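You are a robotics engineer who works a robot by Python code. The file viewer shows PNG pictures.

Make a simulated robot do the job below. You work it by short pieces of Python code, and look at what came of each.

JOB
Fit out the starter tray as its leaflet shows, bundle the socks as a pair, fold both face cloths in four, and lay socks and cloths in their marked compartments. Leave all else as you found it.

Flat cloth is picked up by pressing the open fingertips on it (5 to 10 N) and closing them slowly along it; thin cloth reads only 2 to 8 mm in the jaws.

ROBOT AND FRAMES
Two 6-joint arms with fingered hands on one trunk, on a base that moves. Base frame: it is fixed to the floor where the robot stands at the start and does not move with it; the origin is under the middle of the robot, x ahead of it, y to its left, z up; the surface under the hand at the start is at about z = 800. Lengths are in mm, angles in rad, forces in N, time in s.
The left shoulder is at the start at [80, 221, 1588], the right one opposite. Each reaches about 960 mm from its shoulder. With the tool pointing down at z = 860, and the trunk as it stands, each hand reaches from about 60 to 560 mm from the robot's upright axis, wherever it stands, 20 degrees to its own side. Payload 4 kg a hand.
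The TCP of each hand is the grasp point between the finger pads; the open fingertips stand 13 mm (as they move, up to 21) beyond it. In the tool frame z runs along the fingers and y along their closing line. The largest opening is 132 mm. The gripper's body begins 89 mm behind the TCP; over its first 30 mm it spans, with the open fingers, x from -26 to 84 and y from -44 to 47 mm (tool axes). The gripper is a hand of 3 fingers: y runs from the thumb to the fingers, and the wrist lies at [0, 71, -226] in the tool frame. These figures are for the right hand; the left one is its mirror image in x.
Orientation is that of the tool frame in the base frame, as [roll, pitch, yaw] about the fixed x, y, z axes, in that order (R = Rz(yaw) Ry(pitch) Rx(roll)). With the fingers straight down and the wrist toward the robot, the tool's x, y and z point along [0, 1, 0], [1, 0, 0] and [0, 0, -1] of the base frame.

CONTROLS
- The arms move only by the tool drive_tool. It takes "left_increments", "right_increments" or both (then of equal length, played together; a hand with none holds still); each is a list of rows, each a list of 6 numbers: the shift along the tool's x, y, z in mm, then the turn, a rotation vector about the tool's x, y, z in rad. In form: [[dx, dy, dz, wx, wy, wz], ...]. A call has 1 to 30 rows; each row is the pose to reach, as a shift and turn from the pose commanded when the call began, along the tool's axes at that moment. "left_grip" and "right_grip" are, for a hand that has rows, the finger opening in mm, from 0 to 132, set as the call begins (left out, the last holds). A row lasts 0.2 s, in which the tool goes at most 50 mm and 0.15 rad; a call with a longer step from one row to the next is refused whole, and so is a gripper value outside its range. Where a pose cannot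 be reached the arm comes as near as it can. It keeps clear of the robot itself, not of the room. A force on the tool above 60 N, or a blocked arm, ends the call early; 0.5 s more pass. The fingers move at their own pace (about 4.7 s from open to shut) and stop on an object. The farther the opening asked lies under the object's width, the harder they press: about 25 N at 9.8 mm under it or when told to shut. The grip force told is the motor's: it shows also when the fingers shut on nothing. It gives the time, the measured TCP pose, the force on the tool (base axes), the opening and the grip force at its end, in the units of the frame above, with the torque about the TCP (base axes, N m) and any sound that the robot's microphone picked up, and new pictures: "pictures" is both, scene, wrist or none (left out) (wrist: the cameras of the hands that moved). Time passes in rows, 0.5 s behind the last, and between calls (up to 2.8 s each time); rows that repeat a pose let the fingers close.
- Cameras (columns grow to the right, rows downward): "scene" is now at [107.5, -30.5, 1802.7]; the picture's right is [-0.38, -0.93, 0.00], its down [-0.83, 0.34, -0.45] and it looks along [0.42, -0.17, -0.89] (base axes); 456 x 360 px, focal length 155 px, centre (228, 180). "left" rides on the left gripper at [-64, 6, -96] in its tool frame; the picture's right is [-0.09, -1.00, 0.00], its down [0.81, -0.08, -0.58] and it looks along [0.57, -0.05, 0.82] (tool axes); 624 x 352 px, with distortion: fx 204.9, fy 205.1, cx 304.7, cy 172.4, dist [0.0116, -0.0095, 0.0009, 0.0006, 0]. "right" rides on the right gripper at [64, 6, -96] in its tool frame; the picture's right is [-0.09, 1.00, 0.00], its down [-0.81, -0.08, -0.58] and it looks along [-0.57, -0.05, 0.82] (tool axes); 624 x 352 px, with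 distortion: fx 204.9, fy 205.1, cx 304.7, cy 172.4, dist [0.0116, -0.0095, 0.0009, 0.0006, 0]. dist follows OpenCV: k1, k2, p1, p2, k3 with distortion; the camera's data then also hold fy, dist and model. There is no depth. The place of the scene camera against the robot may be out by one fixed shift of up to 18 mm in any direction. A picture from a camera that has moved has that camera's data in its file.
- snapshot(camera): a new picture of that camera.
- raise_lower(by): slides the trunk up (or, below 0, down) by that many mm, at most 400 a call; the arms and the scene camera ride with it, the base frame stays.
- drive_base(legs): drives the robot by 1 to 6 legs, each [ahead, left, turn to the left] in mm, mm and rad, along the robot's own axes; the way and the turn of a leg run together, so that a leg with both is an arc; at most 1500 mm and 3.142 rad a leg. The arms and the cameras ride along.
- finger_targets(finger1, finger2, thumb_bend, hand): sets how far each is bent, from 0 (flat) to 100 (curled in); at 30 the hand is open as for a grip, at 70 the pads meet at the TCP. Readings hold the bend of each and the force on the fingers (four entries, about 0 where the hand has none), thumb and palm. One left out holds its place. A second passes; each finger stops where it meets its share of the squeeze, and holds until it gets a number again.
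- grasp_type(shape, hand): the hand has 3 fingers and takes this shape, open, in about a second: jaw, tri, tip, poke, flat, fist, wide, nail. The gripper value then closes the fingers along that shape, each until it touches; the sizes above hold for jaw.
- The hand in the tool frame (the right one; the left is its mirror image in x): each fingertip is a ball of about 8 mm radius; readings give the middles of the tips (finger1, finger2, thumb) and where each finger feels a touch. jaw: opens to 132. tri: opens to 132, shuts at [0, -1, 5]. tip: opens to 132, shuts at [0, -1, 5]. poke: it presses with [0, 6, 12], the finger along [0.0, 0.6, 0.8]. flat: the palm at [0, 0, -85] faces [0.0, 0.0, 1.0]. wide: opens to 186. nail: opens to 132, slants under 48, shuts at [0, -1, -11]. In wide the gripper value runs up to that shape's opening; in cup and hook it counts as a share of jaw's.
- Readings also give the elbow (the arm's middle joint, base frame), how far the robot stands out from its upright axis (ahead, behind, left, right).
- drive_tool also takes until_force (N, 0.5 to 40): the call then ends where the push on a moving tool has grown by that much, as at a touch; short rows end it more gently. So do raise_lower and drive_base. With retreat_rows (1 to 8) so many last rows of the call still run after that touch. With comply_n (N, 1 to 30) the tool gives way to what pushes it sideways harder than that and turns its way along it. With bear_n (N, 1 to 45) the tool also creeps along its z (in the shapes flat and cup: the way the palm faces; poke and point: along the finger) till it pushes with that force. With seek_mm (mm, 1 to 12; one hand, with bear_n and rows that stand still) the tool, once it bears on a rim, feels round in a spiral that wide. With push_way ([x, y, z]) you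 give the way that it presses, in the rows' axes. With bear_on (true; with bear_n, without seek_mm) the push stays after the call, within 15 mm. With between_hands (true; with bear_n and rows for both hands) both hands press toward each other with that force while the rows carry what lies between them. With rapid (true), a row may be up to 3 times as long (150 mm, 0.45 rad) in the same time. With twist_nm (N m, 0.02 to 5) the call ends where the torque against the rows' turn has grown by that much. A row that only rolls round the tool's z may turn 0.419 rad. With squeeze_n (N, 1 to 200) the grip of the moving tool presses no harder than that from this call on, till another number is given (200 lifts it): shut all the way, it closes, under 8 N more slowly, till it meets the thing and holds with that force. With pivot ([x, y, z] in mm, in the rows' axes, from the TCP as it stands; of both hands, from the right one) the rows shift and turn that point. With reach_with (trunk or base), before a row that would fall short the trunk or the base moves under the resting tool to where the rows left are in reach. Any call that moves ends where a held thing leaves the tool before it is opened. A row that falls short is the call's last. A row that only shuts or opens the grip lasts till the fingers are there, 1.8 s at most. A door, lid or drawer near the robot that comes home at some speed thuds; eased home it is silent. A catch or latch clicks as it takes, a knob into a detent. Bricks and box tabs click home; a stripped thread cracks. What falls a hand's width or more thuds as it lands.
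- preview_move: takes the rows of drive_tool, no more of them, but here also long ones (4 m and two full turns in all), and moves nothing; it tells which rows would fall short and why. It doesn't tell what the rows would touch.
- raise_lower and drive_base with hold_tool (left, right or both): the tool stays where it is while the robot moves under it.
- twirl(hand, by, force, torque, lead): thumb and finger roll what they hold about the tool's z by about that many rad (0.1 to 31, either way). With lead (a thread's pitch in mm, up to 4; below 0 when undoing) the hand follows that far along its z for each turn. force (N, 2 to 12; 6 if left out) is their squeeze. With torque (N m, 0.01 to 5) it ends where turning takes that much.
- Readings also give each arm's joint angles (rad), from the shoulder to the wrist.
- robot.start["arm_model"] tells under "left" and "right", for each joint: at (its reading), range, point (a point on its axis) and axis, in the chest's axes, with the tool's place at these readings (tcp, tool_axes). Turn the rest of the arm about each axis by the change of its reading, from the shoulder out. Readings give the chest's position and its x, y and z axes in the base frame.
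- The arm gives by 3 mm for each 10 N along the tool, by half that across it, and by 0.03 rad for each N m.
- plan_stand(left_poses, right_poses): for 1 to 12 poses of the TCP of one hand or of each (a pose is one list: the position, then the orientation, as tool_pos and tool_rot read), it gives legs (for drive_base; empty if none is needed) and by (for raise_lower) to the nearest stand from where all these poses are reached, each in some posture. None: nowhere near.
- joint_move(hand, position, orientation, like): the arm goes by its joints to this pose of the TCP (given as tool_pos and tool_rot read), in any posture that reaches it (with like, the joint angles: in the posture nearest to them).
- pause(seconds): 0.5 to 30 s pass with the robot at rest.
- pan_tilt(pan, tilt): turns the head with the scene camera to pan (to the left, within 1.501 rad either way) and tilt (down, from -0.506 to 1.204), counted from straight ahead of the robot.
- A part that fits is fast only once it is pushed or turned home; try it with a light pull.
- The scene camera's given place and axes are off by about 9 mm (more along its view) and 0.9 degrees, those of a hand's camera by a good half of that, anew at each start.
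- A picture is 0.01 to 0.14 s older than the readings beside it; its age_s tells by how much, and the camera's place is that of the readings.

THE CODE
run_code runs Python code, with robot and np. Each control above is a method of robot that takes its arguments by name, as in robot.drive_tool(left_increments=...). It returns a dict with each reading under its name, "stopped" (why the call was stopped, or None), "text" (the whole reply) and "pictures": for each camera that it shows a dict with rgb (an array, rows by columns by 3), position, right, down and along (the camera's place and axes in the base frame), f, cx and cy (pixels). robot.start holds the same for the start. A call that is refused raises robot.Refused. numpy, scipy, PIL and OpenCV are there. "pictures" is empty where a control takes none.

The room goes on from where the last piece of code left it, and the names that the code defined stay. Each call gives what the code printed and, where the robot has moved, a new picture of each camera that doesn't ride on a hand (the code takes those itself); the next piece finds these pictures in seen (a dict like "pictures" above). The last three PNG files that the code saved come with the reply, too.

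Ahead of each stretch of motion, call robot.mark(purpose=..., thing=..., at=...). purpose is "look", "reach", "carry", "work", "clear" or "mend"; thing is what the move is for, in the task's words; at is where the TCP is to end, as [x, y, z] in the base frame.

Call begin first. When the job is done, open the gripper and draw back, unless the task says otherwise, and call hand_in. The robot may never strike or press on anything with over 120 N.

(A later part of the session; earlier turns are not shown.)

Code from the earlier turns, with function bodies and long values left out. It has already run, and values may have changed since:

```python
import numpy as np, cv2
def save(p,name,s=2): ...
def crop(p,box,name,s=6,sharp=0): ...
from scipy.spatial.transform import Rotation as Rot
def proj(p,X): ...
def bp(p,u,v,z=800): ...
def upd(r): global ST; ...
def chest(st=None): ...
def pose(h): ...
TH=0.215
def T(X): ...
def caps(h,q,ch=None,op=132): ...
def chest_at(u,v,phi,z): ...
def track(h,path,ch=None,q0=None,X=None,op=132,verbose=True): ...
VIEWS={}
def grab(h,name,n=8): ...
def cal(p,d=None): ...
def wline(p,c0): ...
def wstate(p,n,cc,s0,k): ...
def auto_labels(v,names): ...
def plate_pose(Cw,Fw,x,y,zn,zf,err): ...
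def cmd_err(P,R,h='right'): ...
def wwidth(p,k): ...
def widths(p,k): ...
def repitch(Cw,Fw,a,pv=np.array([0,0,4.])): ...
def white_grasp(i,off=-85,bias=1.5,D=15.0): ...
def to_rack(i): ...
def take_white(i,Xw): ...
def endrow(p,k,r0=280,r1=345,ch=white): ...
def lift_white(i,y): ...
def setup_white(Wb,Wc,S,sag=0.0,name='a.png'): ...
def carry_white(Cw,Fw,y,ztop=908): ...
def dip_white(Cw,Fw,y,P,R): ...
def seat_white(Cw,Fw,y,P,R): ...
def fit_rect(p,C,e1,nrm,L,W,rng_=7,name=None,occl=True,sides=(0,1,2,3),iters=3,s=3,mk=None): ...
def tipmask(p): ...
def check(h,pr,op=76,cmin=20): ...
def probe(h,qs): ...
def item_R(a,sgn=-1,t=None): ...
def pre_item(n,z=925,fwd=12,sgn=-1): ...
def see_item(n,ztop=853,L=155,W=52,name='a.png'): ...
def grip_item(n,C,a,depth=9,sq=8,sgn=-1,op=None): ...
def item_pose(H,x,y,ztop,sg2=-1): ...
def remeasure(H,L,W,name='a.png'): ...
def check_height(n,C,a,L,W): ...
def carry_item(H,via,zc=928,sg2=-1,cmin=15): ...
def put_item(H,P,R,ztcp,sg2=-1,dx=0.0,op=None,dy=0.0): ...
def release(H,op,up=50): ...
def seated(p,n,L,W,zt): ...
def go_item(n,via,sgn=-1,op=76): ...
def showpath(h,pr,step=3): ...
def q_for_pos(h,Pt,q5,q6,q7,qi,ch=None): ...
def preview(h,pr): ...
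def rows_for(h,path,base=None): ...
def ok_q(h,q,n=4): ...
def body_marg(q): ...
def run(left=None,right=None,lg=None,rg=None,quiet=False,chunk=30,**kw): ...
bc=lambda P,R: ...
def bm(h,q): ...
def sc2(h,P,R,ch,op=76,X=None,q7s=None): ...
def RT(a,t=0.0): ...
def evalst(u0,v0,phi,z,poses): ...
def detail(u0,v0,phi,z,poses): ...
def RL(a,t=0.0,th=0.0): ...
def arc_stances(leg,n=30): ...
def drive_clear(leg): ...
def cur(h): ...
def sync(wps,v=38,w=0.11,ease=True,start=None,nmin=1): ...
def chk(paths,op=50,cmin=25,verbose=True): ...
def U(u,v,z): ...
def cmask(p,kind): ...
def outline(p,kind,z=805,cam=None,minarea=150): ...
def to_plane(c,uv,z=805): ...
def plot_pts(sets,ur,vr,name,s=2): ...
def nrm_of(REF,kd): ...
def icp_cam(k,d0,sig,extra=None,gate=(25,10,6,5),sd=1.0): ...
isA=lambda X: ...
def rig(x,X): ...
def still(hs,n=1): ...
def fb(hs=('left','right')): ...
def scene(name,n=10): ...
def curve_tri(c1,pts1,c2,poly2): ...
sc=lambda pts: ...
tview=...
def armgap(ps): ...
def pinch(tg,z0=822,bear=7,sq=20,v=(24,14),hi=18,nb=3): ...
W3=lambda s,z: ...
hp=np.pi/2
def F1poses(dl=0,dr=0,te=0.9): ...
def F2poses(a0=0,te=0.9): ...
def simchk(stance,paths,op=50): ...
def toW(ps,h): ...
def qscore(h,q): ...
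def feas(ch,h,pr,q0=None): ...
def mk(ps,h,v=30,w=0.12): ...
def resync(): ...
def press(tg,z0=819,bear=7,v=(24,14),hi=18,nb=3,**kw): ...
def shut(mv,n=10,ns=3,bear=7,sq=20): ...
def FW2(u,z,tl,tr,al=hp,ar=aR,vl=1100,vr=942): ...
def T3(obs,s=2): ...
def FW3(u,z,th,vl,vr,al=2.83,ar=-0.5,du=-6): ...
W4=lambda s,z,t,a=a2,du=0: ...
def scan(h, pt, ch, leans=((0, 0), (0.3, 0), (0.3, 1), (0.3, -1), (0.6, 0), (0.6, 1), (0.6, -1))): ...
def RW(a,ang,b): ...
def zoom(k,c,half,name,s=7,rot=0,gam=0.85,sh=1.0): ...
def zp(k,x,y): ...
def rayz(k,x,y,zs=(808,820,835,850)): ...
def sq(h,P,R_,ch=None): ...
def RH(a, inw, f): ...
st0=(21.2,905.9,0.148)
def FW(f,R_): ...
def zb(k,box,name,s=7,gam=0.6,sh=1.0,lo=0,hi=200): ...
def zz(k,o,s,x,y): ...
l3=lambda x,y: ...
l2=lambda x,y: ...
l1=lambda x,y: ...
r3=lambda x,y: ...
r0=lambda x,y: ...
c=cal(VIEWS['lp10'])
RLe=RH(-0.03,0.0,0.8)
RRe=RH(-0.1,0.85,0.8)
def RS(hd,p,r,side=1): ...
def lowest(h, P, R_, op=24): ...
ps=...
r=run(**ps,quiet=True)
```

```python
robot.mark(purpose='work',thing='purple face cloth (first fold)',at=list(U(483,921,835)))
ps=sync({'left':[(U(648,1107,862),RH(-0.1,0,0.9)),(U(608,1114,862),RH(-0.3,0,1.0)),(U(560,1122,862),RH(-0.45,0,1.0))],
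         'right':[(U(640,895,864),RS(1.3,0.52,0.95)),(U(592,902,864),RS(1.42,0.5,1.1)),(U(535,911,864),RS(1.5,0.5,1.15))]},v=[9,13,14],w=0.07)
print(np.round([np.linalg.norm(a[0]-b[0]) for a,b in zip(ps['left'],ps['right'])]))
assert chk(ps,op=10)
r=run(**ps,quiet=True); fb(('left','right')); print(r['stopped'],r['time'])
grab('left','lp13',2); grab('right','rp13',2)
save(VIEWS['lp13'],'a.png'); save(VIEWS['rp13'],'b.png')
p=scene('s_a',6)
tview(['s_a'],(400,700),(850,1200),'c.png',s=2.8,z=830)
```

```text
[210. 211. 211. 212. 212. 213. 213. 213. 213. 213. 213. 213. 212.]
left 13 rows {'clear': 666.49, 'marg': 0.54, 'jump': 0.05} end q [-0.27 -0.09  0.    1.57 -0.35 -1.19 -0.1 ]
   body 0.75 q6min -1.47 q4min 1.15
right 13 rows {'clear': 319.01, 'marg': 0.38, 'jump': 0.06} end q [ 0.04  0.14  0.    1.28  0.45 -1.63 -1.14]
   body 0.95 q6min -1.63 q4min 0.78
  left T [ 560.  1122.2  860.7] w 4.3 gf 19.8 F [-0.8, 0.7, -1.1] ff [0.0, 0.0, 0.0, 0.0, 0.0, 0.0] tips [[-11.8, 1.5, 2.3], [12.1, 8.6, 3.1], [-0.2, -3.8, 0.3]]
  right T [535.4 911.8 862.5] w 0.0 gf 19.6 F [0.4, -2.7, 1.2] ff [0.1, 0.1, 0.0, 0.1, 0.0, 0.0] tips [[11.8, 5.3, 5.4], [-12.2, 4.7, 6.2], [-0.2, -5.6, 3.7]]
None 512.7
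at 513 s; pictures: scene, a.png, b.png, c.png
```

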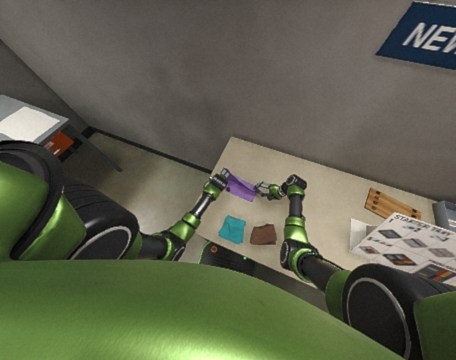

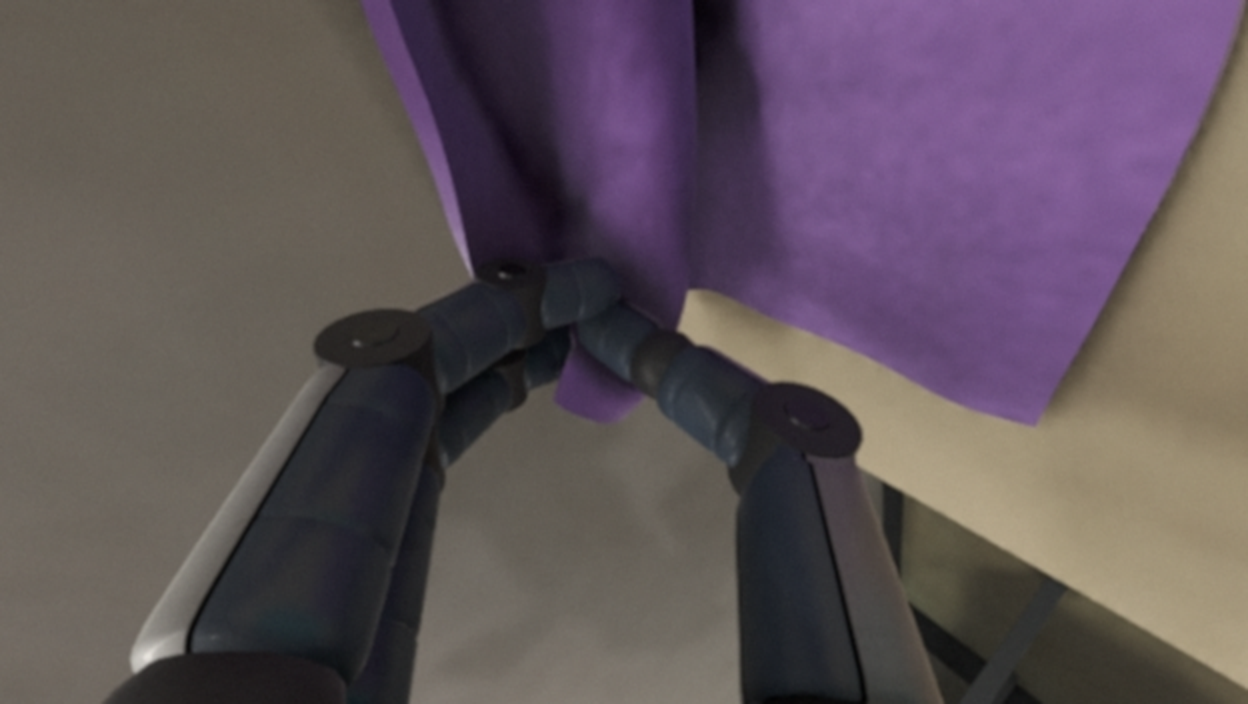

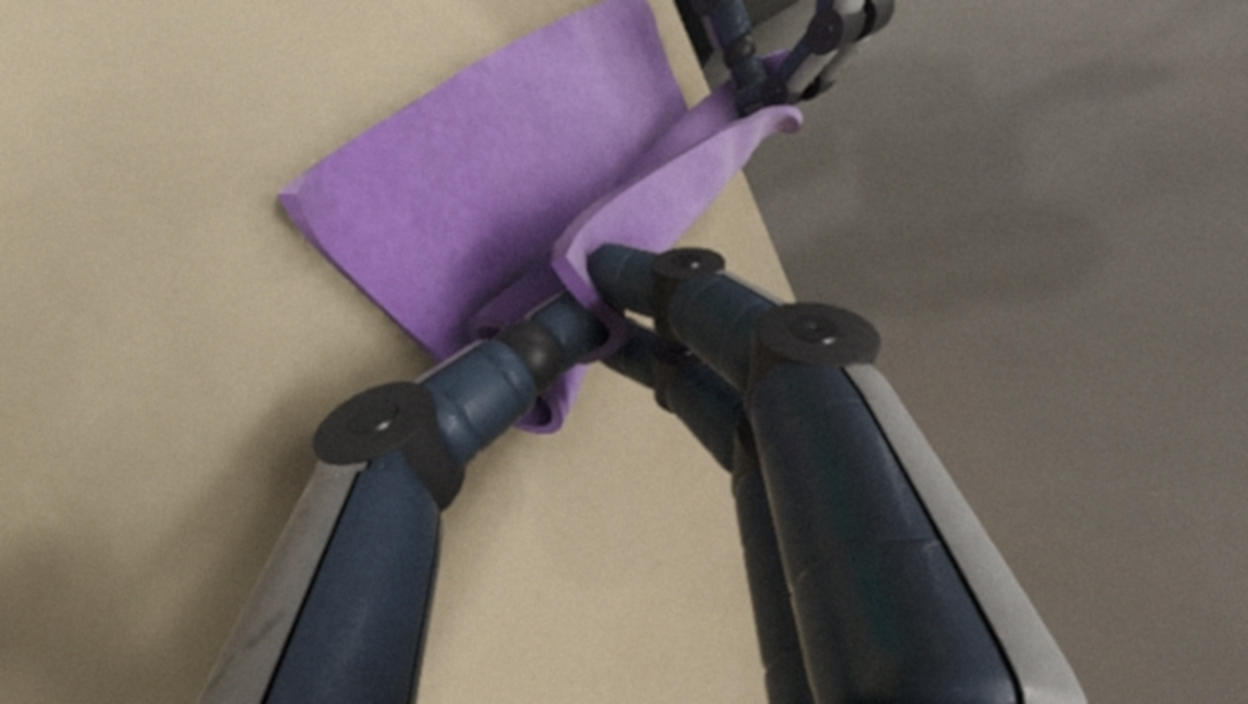

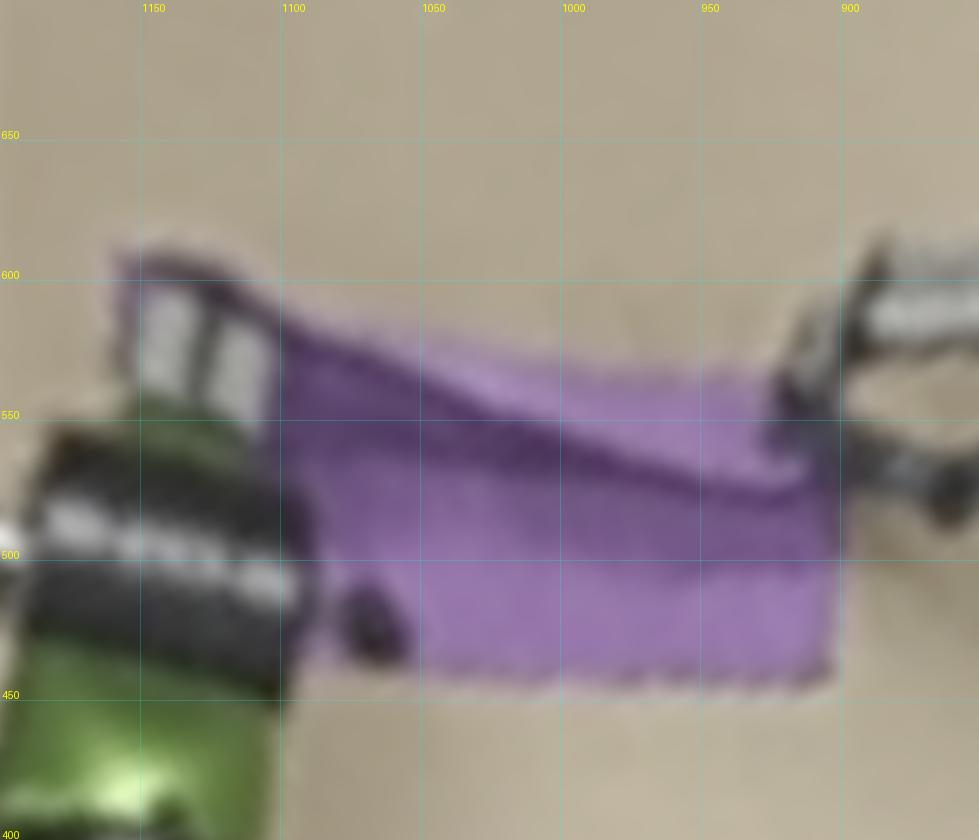

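```python
grab('right','rp13',12); grab('left','lp13',12)
zb('rp13',(200,110,340,230),'a.png',9,gam=0.55)
zb('lp13',(170,0,420,220),'b.png',5,gam=0.5)
c=cal(VIEWS['rp13']); print(T(c['position']).round())
for q in [(470,332),(545,432),(280,195),(440,358),(560,425)]:
    print(q,[np.round(T(bp(c,q[0]/2-.5,q[1]/2-.5,z))[:2]).tolist() for z in (805,815,825,835,845)])
c=cal(VIEWS['lp13']); print(T(c['position']).round())
for q in [(1035,424),(690,290),(695,100),(678,330)]:
    print(q,[np.round(T(bp(c,q[0]/2-.5,q[1]/2-.5,z))[:2]).tolist() for z in (805,815,825,835,845)])
```

```text
[482. 848. 935.]
(470, 332) [[530.0, 912.0], [526.0, 907.0], [522.0, 902.0], [519.0, 897.0], [515.0, 892.0]]
(545, 432) [[580.0, 903.0], [572.0, 898.0], [564.0, 894.0], [557.0, 890.0], [549.0, 886.0]]
(280, 195) [[468.0, 903.0], [469.0, 899.0], [470.0, 895.0], [471.0, 891.0], [472.0, 886.0]]
(440, 358) [[527.0, 898.0], [524.0, 894.0], [520.0, 890.0], [517.0, 886.0], [513.0, 882.0]]
(560, 425) [[585.0, 909.0], [577.0, 905.0], [569.0, 900.0], [561.0, 895.0], [553.0, 890.0]]
[ 463. 1065.  892.]
(1035, 424) [[482.0, 1160.0], [480.0, 1149.0], [477.0, 1138.0], [475.0, 1127.0], [473.0, 1116.0]]
(690, 290) [[594.0, 1156.0], [579.0, 1145.0], [564.0, 1135.0], [549.0, 1124.0], [534.0, 1114.0]]
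(695, 100) [[565.0, 1084.0], [553.0, 1082.0], [542.0, 1080.0], [530.0, 1078.0], [518.0, 1076.0]]
(678, 330) [[614.0, 1186.0], [597.0, 1172.0], [579.0, 1158.0], [562.0, 1144.0], [545.0, 1130.0]]
at 513 s; pictures: a.png, b.png
```

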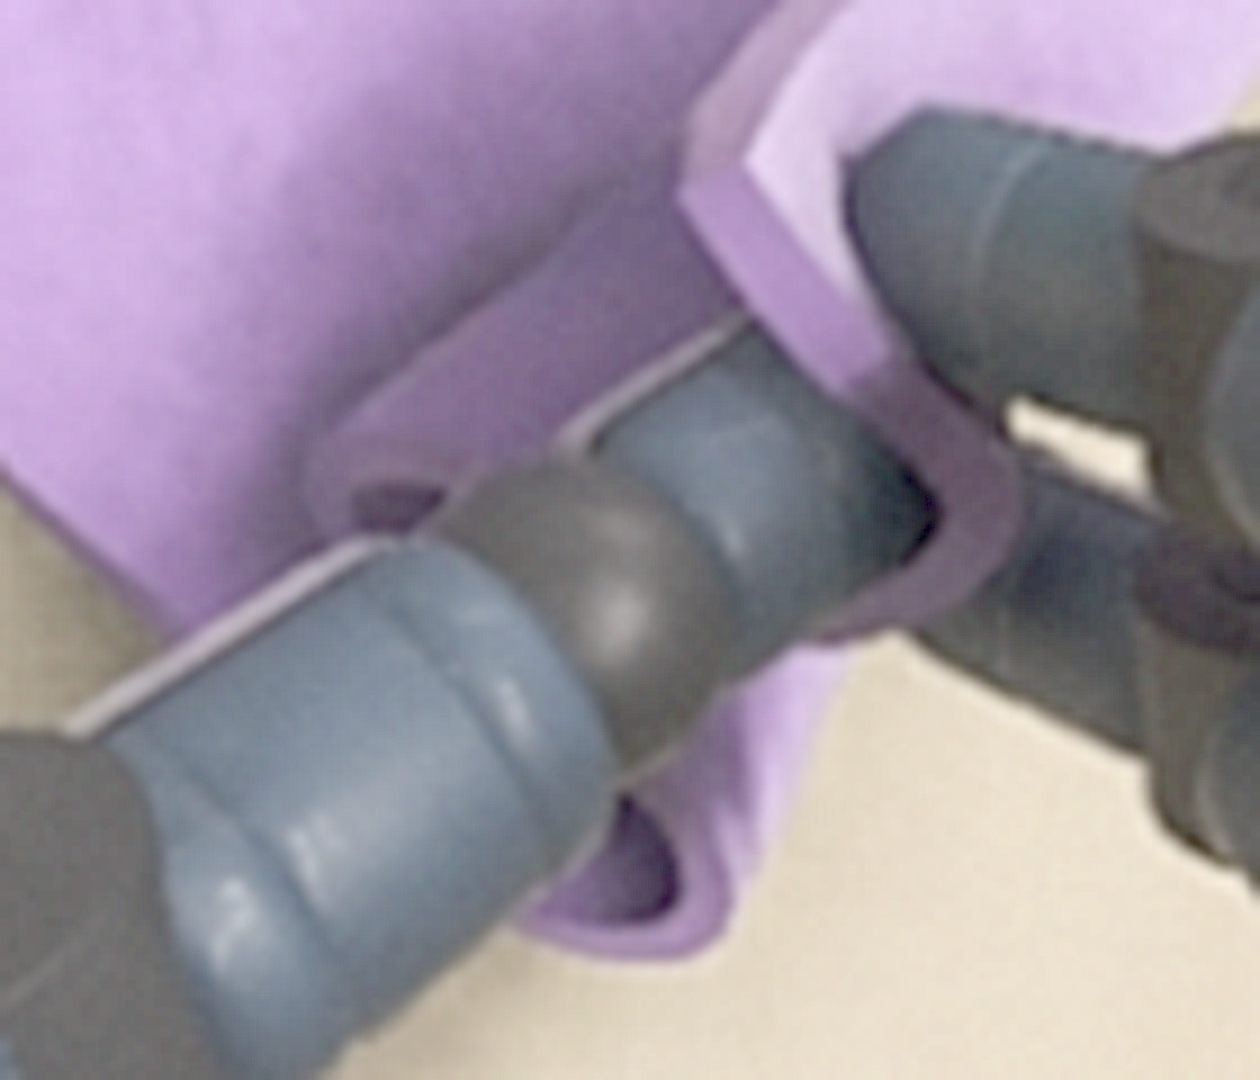

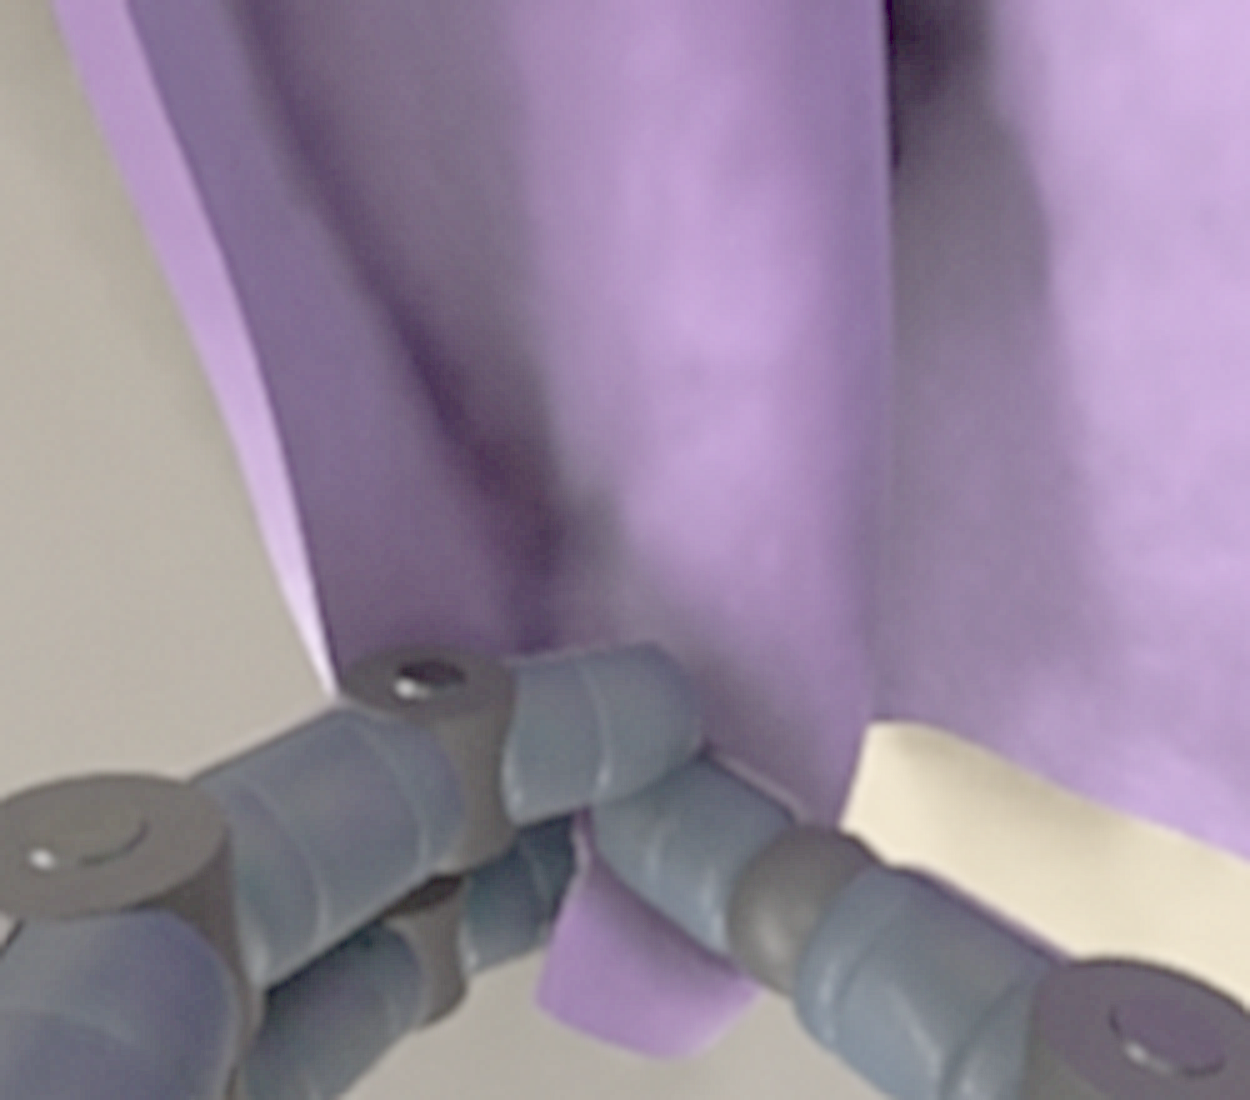

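```python
RLe=RH(-0.42,0,0.86); RRe=RS(1.5,0.55,0.95)
print(lowest('left',U(504,1129,836),RLe),lowest('right',U(474,921,837),RRe))
ps=sync({'left':[(U(545,1123,879),RH(-0.45,0,1.0)),(U(519,1127,879),RH(-0.45,0,1.0)),(U(506,1129,857),RH(-0.44,0,0.94)),(U(504,1129,837),RLe)],
         'right':[(U(515,914,885),RS(1.5,0.5,1.15)),(U(486,918,886),RS(1.5,0.5,1.15)),(U(475,920,861),RS(1.5,0.52,1.05)),(U(474,921,837),RRe)]},v=[11,12,11,9],w=0.07)
assert chk(ps,op=10)
r=run(**ps,quiet=True); fb(('left','right')); print(r['stopped'],r['time'])
grab('left','lp14',3); grab('right','rp14',3)
save(VIEWS['lp14'],'a.png'); save(VIEWS['rp14'],'b.png')
p=scene('s_a',6)
tview(['s_a'],(400,660),(850,1200),'c.png',s=3,z=815)
```

```text
812 813
left 12 rows {'clear': 685.67, 'marg': 0.71, 'jump': 0.04} end q [-0.25 -0.17  0.    1.63 -0.3  -1.3  -0.14]
   body 0.63 q6min -1.3 q4min 1.59
right 12 rows {'clear': 340.94, 'marg': 0.31, 'jump': 0.06} end q [-0.01  0.03  0.    1.34  0.48 -1.67 -0.94]
   body 0.81 q6min -1.7 q4min 1.31
  left T [ 504.1 1128.8  835.9] w 4.3 gf 19.4 F [-1.3, 0.7, -0.5] ff [0.0, 0.1, 0.1, 0.1, 0.1, 0.0] tips [[-11.8, 1.5, 2.3], [12.1, 8.6, 3.1], [-0.2, -3.8, 0.3]]
  right T [474.  921.1 836.7] w 0.0 gf 19.9 F [-0.8, -2.5, 0.3] ff [0.1, 0.0, 0.0, 0.0, 0.0, 0.0] tips [[11.8, 5.3, 5.4], [-12.2, 4.7, 6.2], [-0.2, -5.6, 3.7]]
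None 515.7
at 516 s; pictures: scene, a.png, b.png, c.png
```

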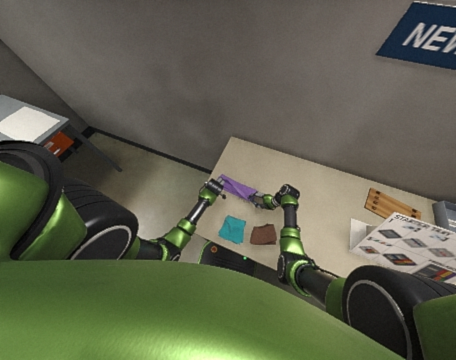

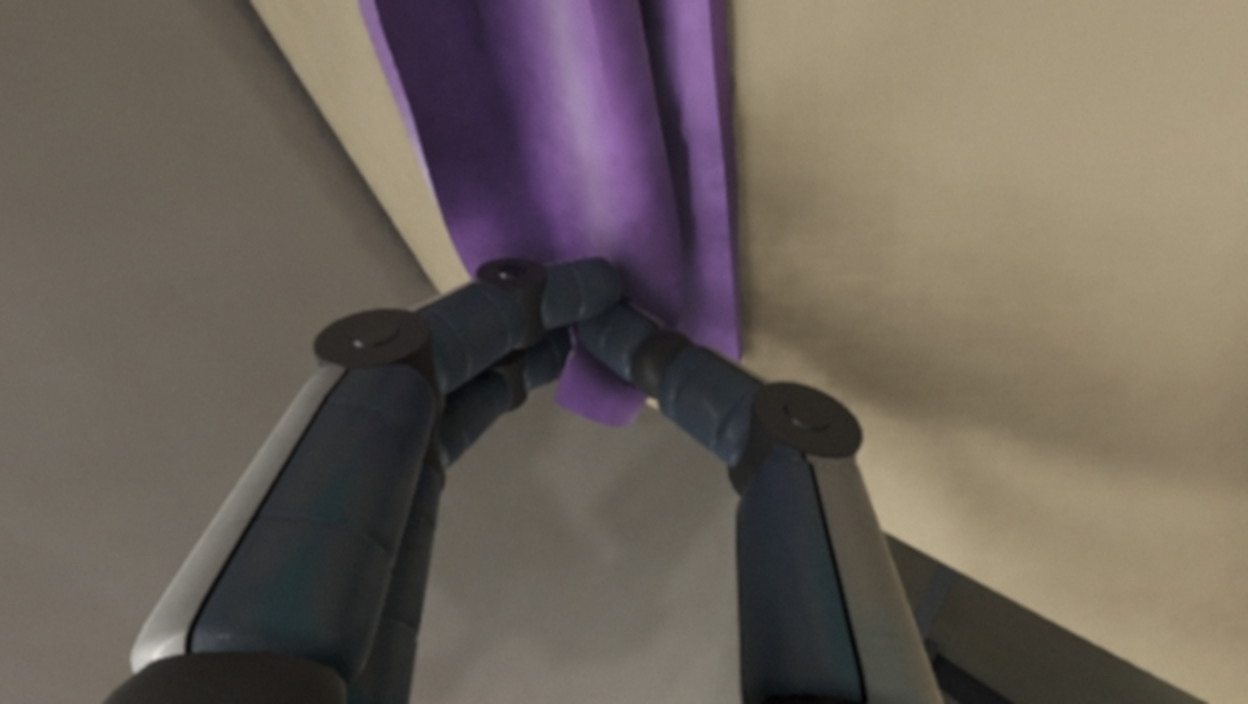

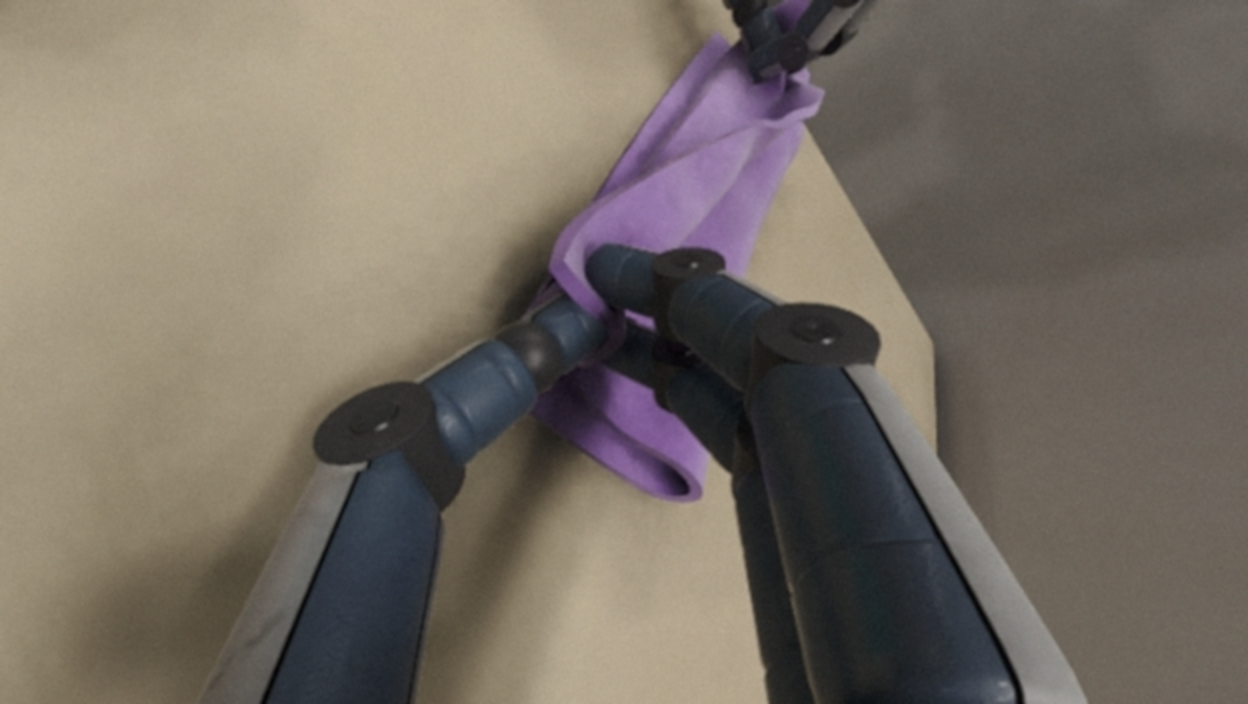

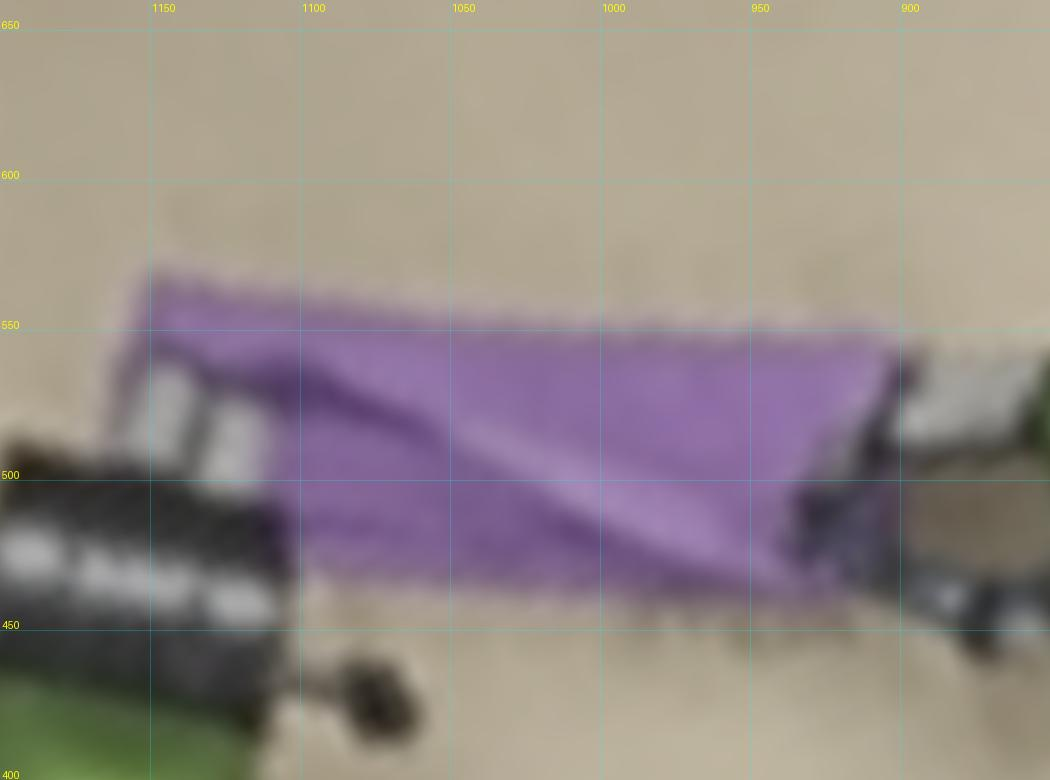

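```python
robot.mark(purpose='mend',thing='purple face cloth (hem slack, fold short)',at=list(U(545,905,890)))
ps=sync({'left':[(U(525,1127,868),RH(-0.35,0,0.88)),(U(565,1123,888),RH(-0.25,0,0.9))],
         'right':[(U(500,914,870),RS(1.5,0.53,0.95)),(U(548,905,890),RS(1.45,0.52,0.9))]},v=[14,16],w=0.07)
assert chk(ps,op=10,verbose=False)
r=run(**ps,quiet=True); fb(('left','right')); print(r['stopped'],r['time'],np.linalg.norm(pose('left')[0]-pose('right')[0]))
grab('left','lp15',2); grab('right','rp15',2)
save(VIEWS['lp15'],'a.png'); save(VIEWS['rp15'],'b.png')
```

```text
left T [ 564.9 1122.8  887.6] w 4.3 gf 20.3 F [-0.7, -1.6, -0.6] ff [0.0, 0.0, 0.1, 0.1, 0.1, 0.0] tips [[-11.8, 1.5, 2.3], [11.6, 9.3, 4.3], [-0.2, -3.8, 0.3]]
  right T [547.8 905.5 889.2] w 0.0 gf 20.2 F [-1.2, -0.4, 0.5] ff [0.0, 0.0, 0.0, 0.1, 0.0, 0.1] tips [[11.8, 5.3, 5.4], [-12.2, 4.7, 6.2], [-0.2, -5.6, 3.7]]
None 518.0 218.0381847291891
at 518 s; pictures: scene, a.png, b.png
```

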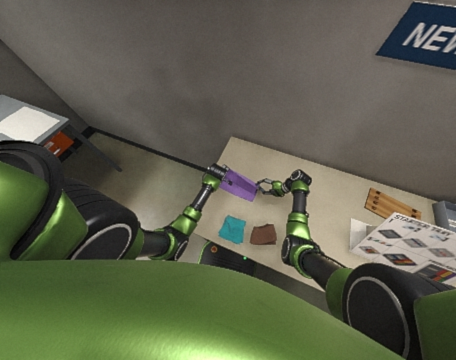

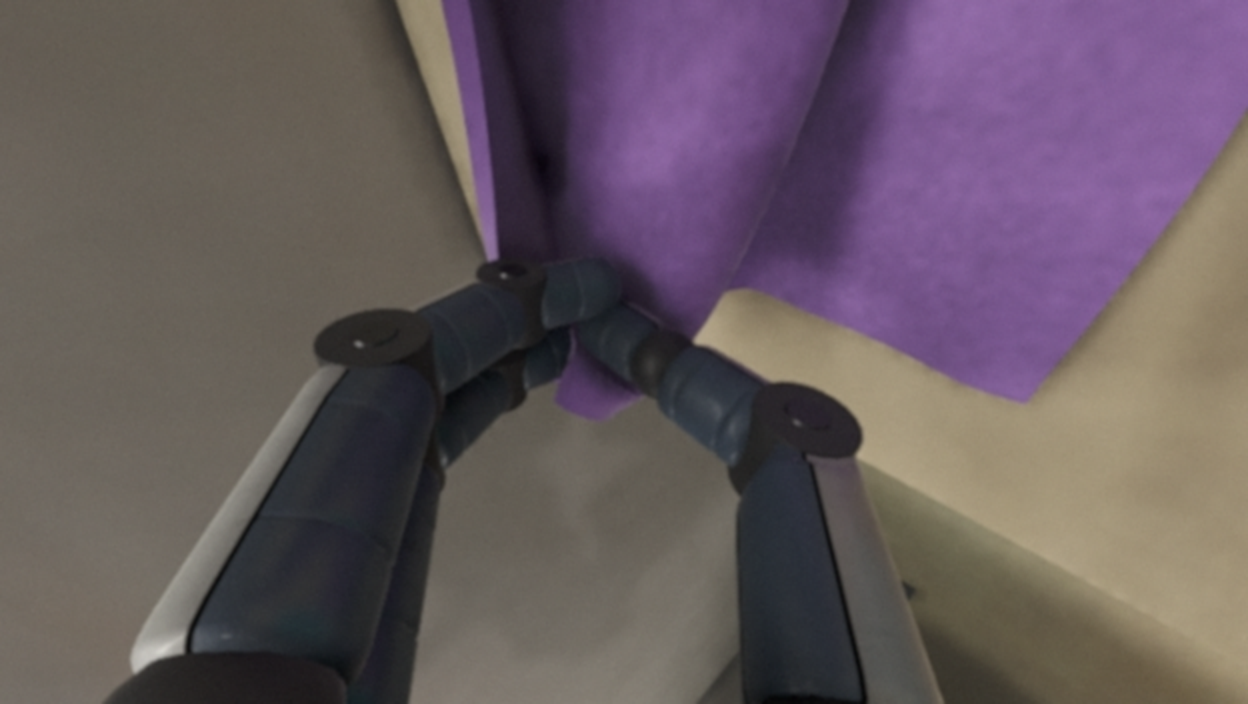

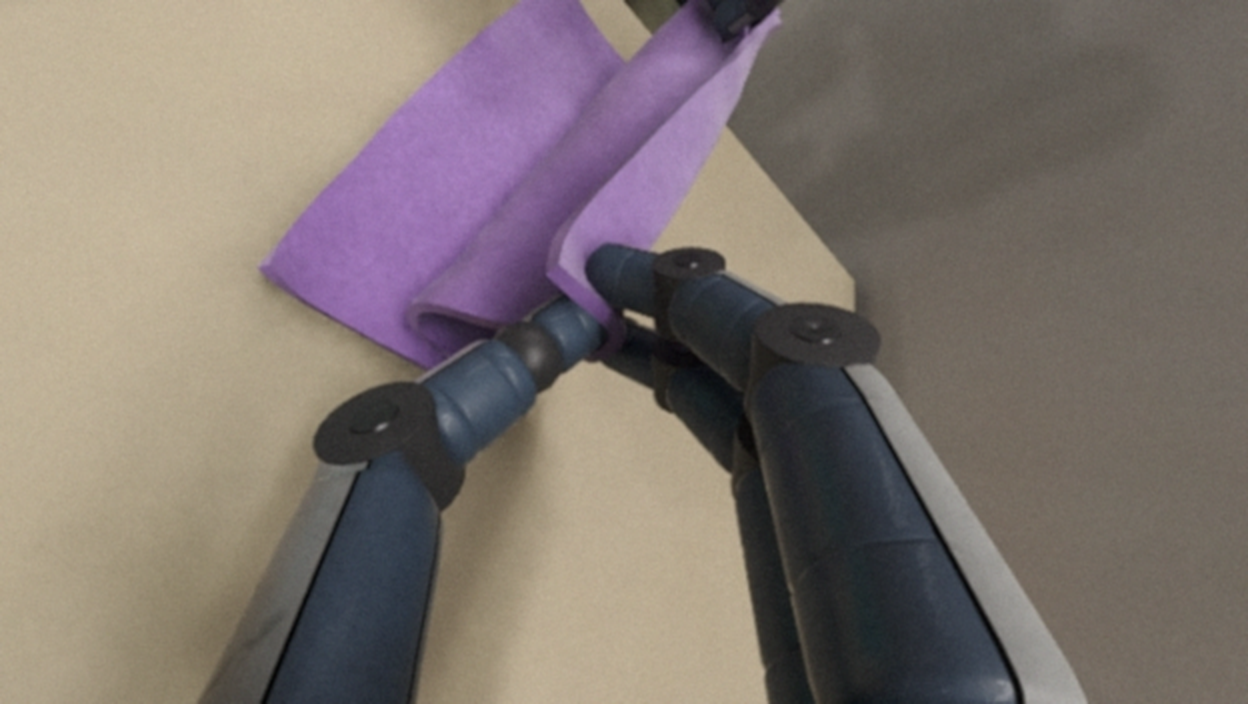

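```python
ps=sync({'left':[(U(620,1115,888),RH(-0.15,0,0.8)),(U(670,1108,864),RH(-0.1,0,0.72)),(U(698,1105,840),RH(-0.1,0,0.7))],
         'right':[(U(612,897,894),RS(1.3,0.53,0.85)),(U(670,891,867),RS(1.15,0.55,0.85)),(U(701,888,840),RS(1.1,0.55,0.85))]},v=[18,18,14],w=0.08)
print(np.round([np.linalg.norm(a[0]-b[0]) for a,b in zip(ps['left'],ps['right'])]))
assert chk(ps,op=10)
r=run(**ps,quiet=True); fb(('left','right')); print(r['stopped'],r['time'],np.linalg.norm(pose('left')[0]-pose('right')[0]))
grab('left','lp16',3); grab('right','rp16',3)
save(VIEWS['lp16'],'a.png'); save(VIEWS['rp16'],'b.png')
p=scene('s_a',8)
tview(['s_a'],(420,790),(850,1200),'c.png',s=2.8,z=808)
```

```text
[219. 219. 218. 218. 218. 218. 217. 217. 217. 217. 217. 217.]
left 12 rows {'clear': 671.86, 'marg': 0.49, 'jump': 0.1} end q [-0.21  0.52  0.    0.81 -0.07 -1.33  0.  ]
   body 0.83 q6min -1.52 q4min 0.81
right 12 rows {'clear': 317.77, 'marg': 0.2, 'jump': 0.2} end q [ 0.1   0.73  0.    0.23  0.63 -1.24 -0.86]
   body 1.0 q6min -1.79 q4min 0.23
  left T [ 698.3 1104.3  839.2] w 4.3 gf 19.9 F [0.3, -0.6, -0.7] ff [0.0, 0.0, 0.0, 0.0, 0.0, 0.0] tips [[-11.8, 1.5, 2.3], [11.6, 9.3, 4.3], [-0.3, -4.2, 0.7]]
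  right T [701.8 888.4 837.9] w 0.0 gf 19.2 F [0.0, -1.6, 1.1] ff [0.0, 0.0, 0.1, 0.0, 0.0, 0.0] tips [[11.8, 5.3, 5.4], [-12.2, 4.2, 6.0], [-0.2, -5.6, 3.7]]
None 521.0 215.9536524349612
at 521 s; pictures: scene, a.png, b.png, c.png
```

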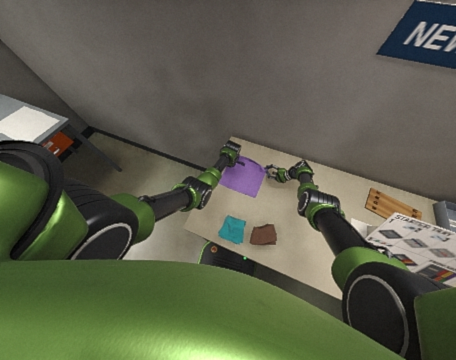

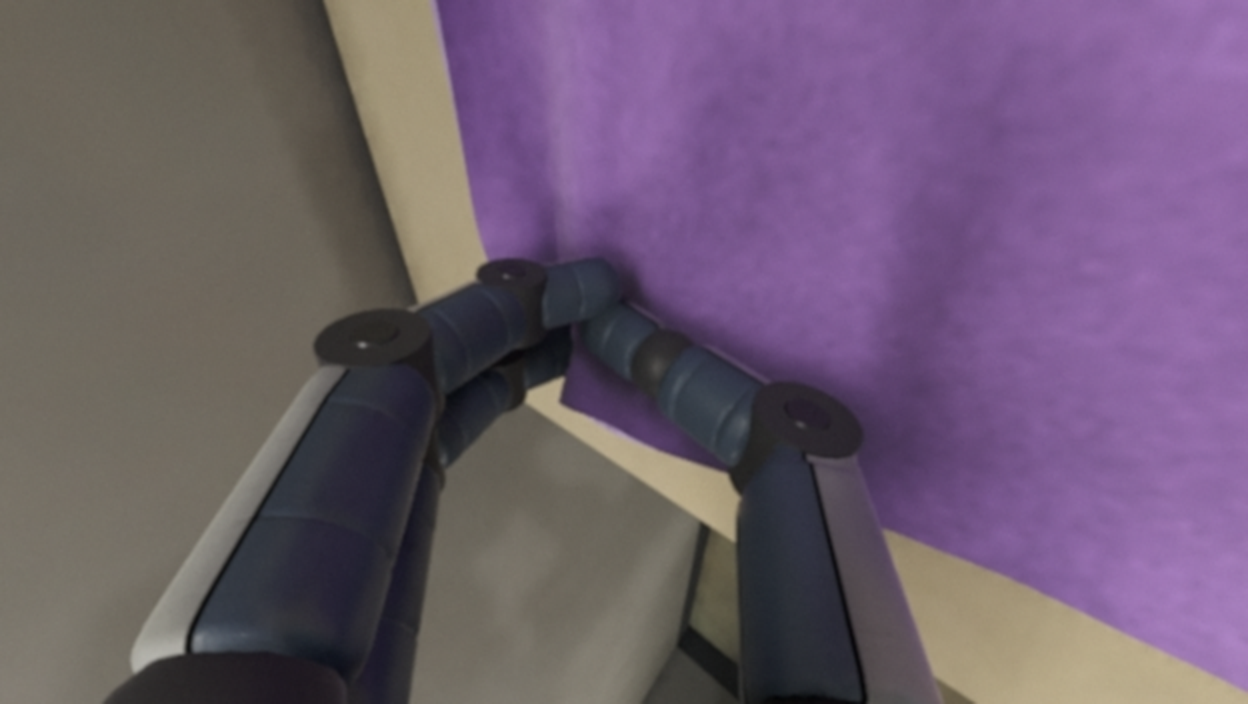

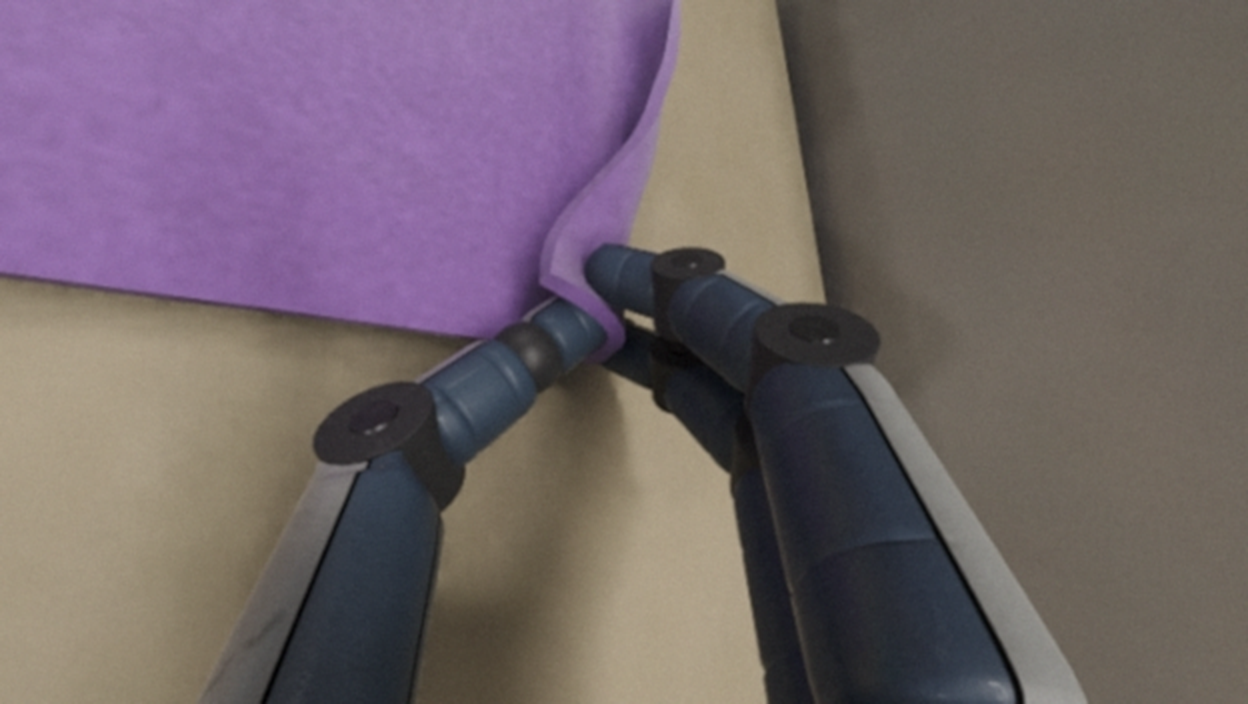

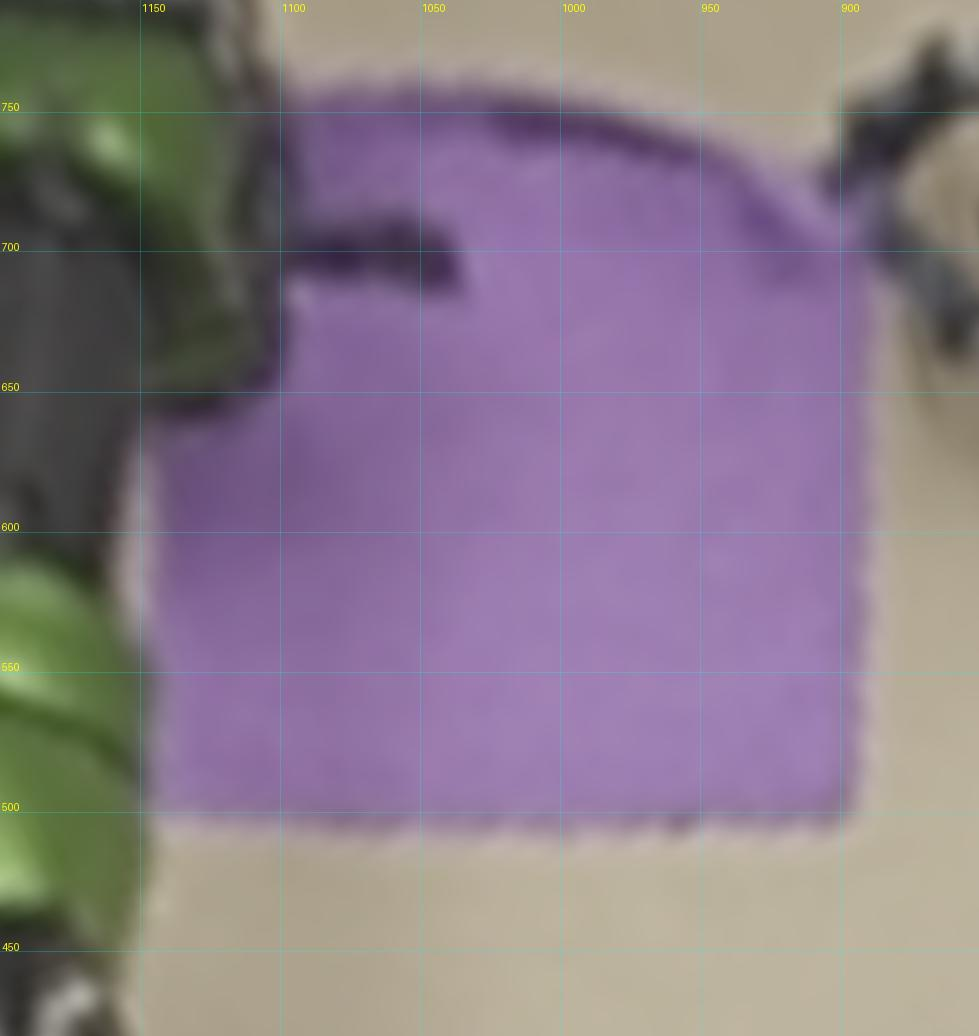

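```python
for P in [(690,920),(670,1000),(660,1068),(620,1010),(560,960),(500,905),(462,880),(520,878),(600,838)]:
    print(P,'L',[float((sq('left',(P[0],1105,P[1]),RH(0.1,0,f)) or (-9,))[0]) for f in(0.7,0.85,1.0,1.15,1.3)],'R',[[float((sq('right',(P[0],888,P[1]),RS(hd,0.45,r_)) or (-9,))[0]) for r_ in(0.6,0.9,1.2)] for hd in(0.7,0.9,1.1)])
```

```text
(690, 920) L [2.9, 3.1, 3.3, 3.3, 3.3] R [[3.0, 3.2, 3.4], [2.6, 2.8, 3.1], [2.0, 2.4, 2.7]]
(670, 1000) L [1.0, 2.3, 3.8, 4.2, 4.2] R [[3.7, 3.6, 3.9], [2.3, 2.5, 3.1], [1.2, 1.6, 2.4]]
(660, 1068) L [-0.5, 0.7, 2.2, 3.8, 4.8] R [[2.6, 2.3, 2.4], [1.3, 1.3, 1.6], [0.1, 0.3, 0.9]]
(620, 1010) L [0.3, 1.7, 3.3, 4.7, 4.7] R [[3.4, 3.3, 3.5], [2.0, 2.2, 2.7], [0.7, 1.1, 1.9]]
(560, 960) L [1.1, 2.6, 4.4, 4.8, 4.7] R [[4.3, 4.4, 4.7], [2.7, 3.0, 3.7], [1.3, 1.9, 2.7]]
(500, 905) L [2.3, 4.0, 4.8, 4.7, 4.5] R [[4.4, 4.6, 4.7], [3.6, 4.2, 4.6], [2.1, 2.9, 4.0]]
(462, 880) L [3.0, 4.7, 4.8, 4.7, 4.5] R [[4.4, 4.5, 4.7], [4.1, 4.4, 4.5], [2.6, 3.5, 4.4]]
(520, 878) L [3.0, 4.4, 4.4, 4.3, 4.2] R [[4.0, 4.2, 4.3], [3.8, 4.0, 4.2], [2.6, 3.4, 4.0]]
(600, 838) L [3.2, 3.3, 3.4, 3.3, 3.2] R [[3.0, 3.2, 3.3], [2.6, 2.9, 3.1], [2.2, 2.5, 2.8]]
at 521 s; pictures: none, as the robot has not moved
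```

```python
robot.mark(purpose='mend',thing='purple face cloth (turn the fold the other way)',at=list(U(660,889,1062)))
ps=sync({'left':[(U(686,1104,905),RH(0,0,0.82)),(U(668,1104,990),RH(0.05,0,1.0)),(U(660,1104,1050),RH(0.1,0,1.1))],
         'right':[(U(688,888,910),RS(1.05,0.52,0.87)),(U(668,889,1000),RS(0.92,0.48,0.9)),(U(660,889,1062),RS(0.85,0.45,0.9))]},v=[22,26,22],w=0.08)
assert chk(ps,op=10)
r=run(**ps,quiet=True); fb(('left','right')); print(r['stopped'],r['time'],np.linalg.norm(pose('left')[0]-pose('right')[0]))
grab('left','lp17',2); grab('right','rp17',2)
save(VIEWS['lp17'],'a.png'); save(VIEWS['rp17'],'b.png')
p=scene('s_a',4); x=np.ravel(proj(cal(p),U(660,1000,930))).astype(int); o=(x[0]-45,x[1]-40)
crop(p,(x[0]-45,x[1]-40,x[0]+45,x[1]+40),'c.png',11,0.8)
```

```text
left 11 rows {'clear': 663.6, 'marg': 0.44, 'jump': 0.13} end q [-0.2   0.15  0.    1.82  0.04 -1.57  0.12]
   body 0.99 q6min -1.57 q4min 0.92
right 11 rows {'clear': 317.82, 'marg': 0.2, 'jump': 0.21} end q [ 0.08  0.2   0.    1.74  0.69 -1.81 -0.14]
   body 0.99 q6min -1.81 q4min 0.58
  left T [ 660.3 1102.6 1049. ] w 4.3 gf 19.9 F [-1.0, 1.5, -1.5] ff [0.0, 0.0, 0.0, 0.1, 0.0, 0.1] tips [[-11.8, 1.5, 2.3], [11.9, 9.1, 5.0], [-0.3, -4.2, 0.7]]
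  right T [ 660.6  889.2 1061. ] w 0.0 gf 19.9 F [1.0, -2.0, 0.4] ff [0.0, 0.0, 0.0, 0.0, 0.0, 0.0] tips [[11.8, 5.3, 5.4], [-12.2, 4.2, 6.0], [-0.2, -5.6, 3.7]]
None 524.0 213.71055191543525
at 526 s; pictures: scene, a.png, b.png, c.png
```

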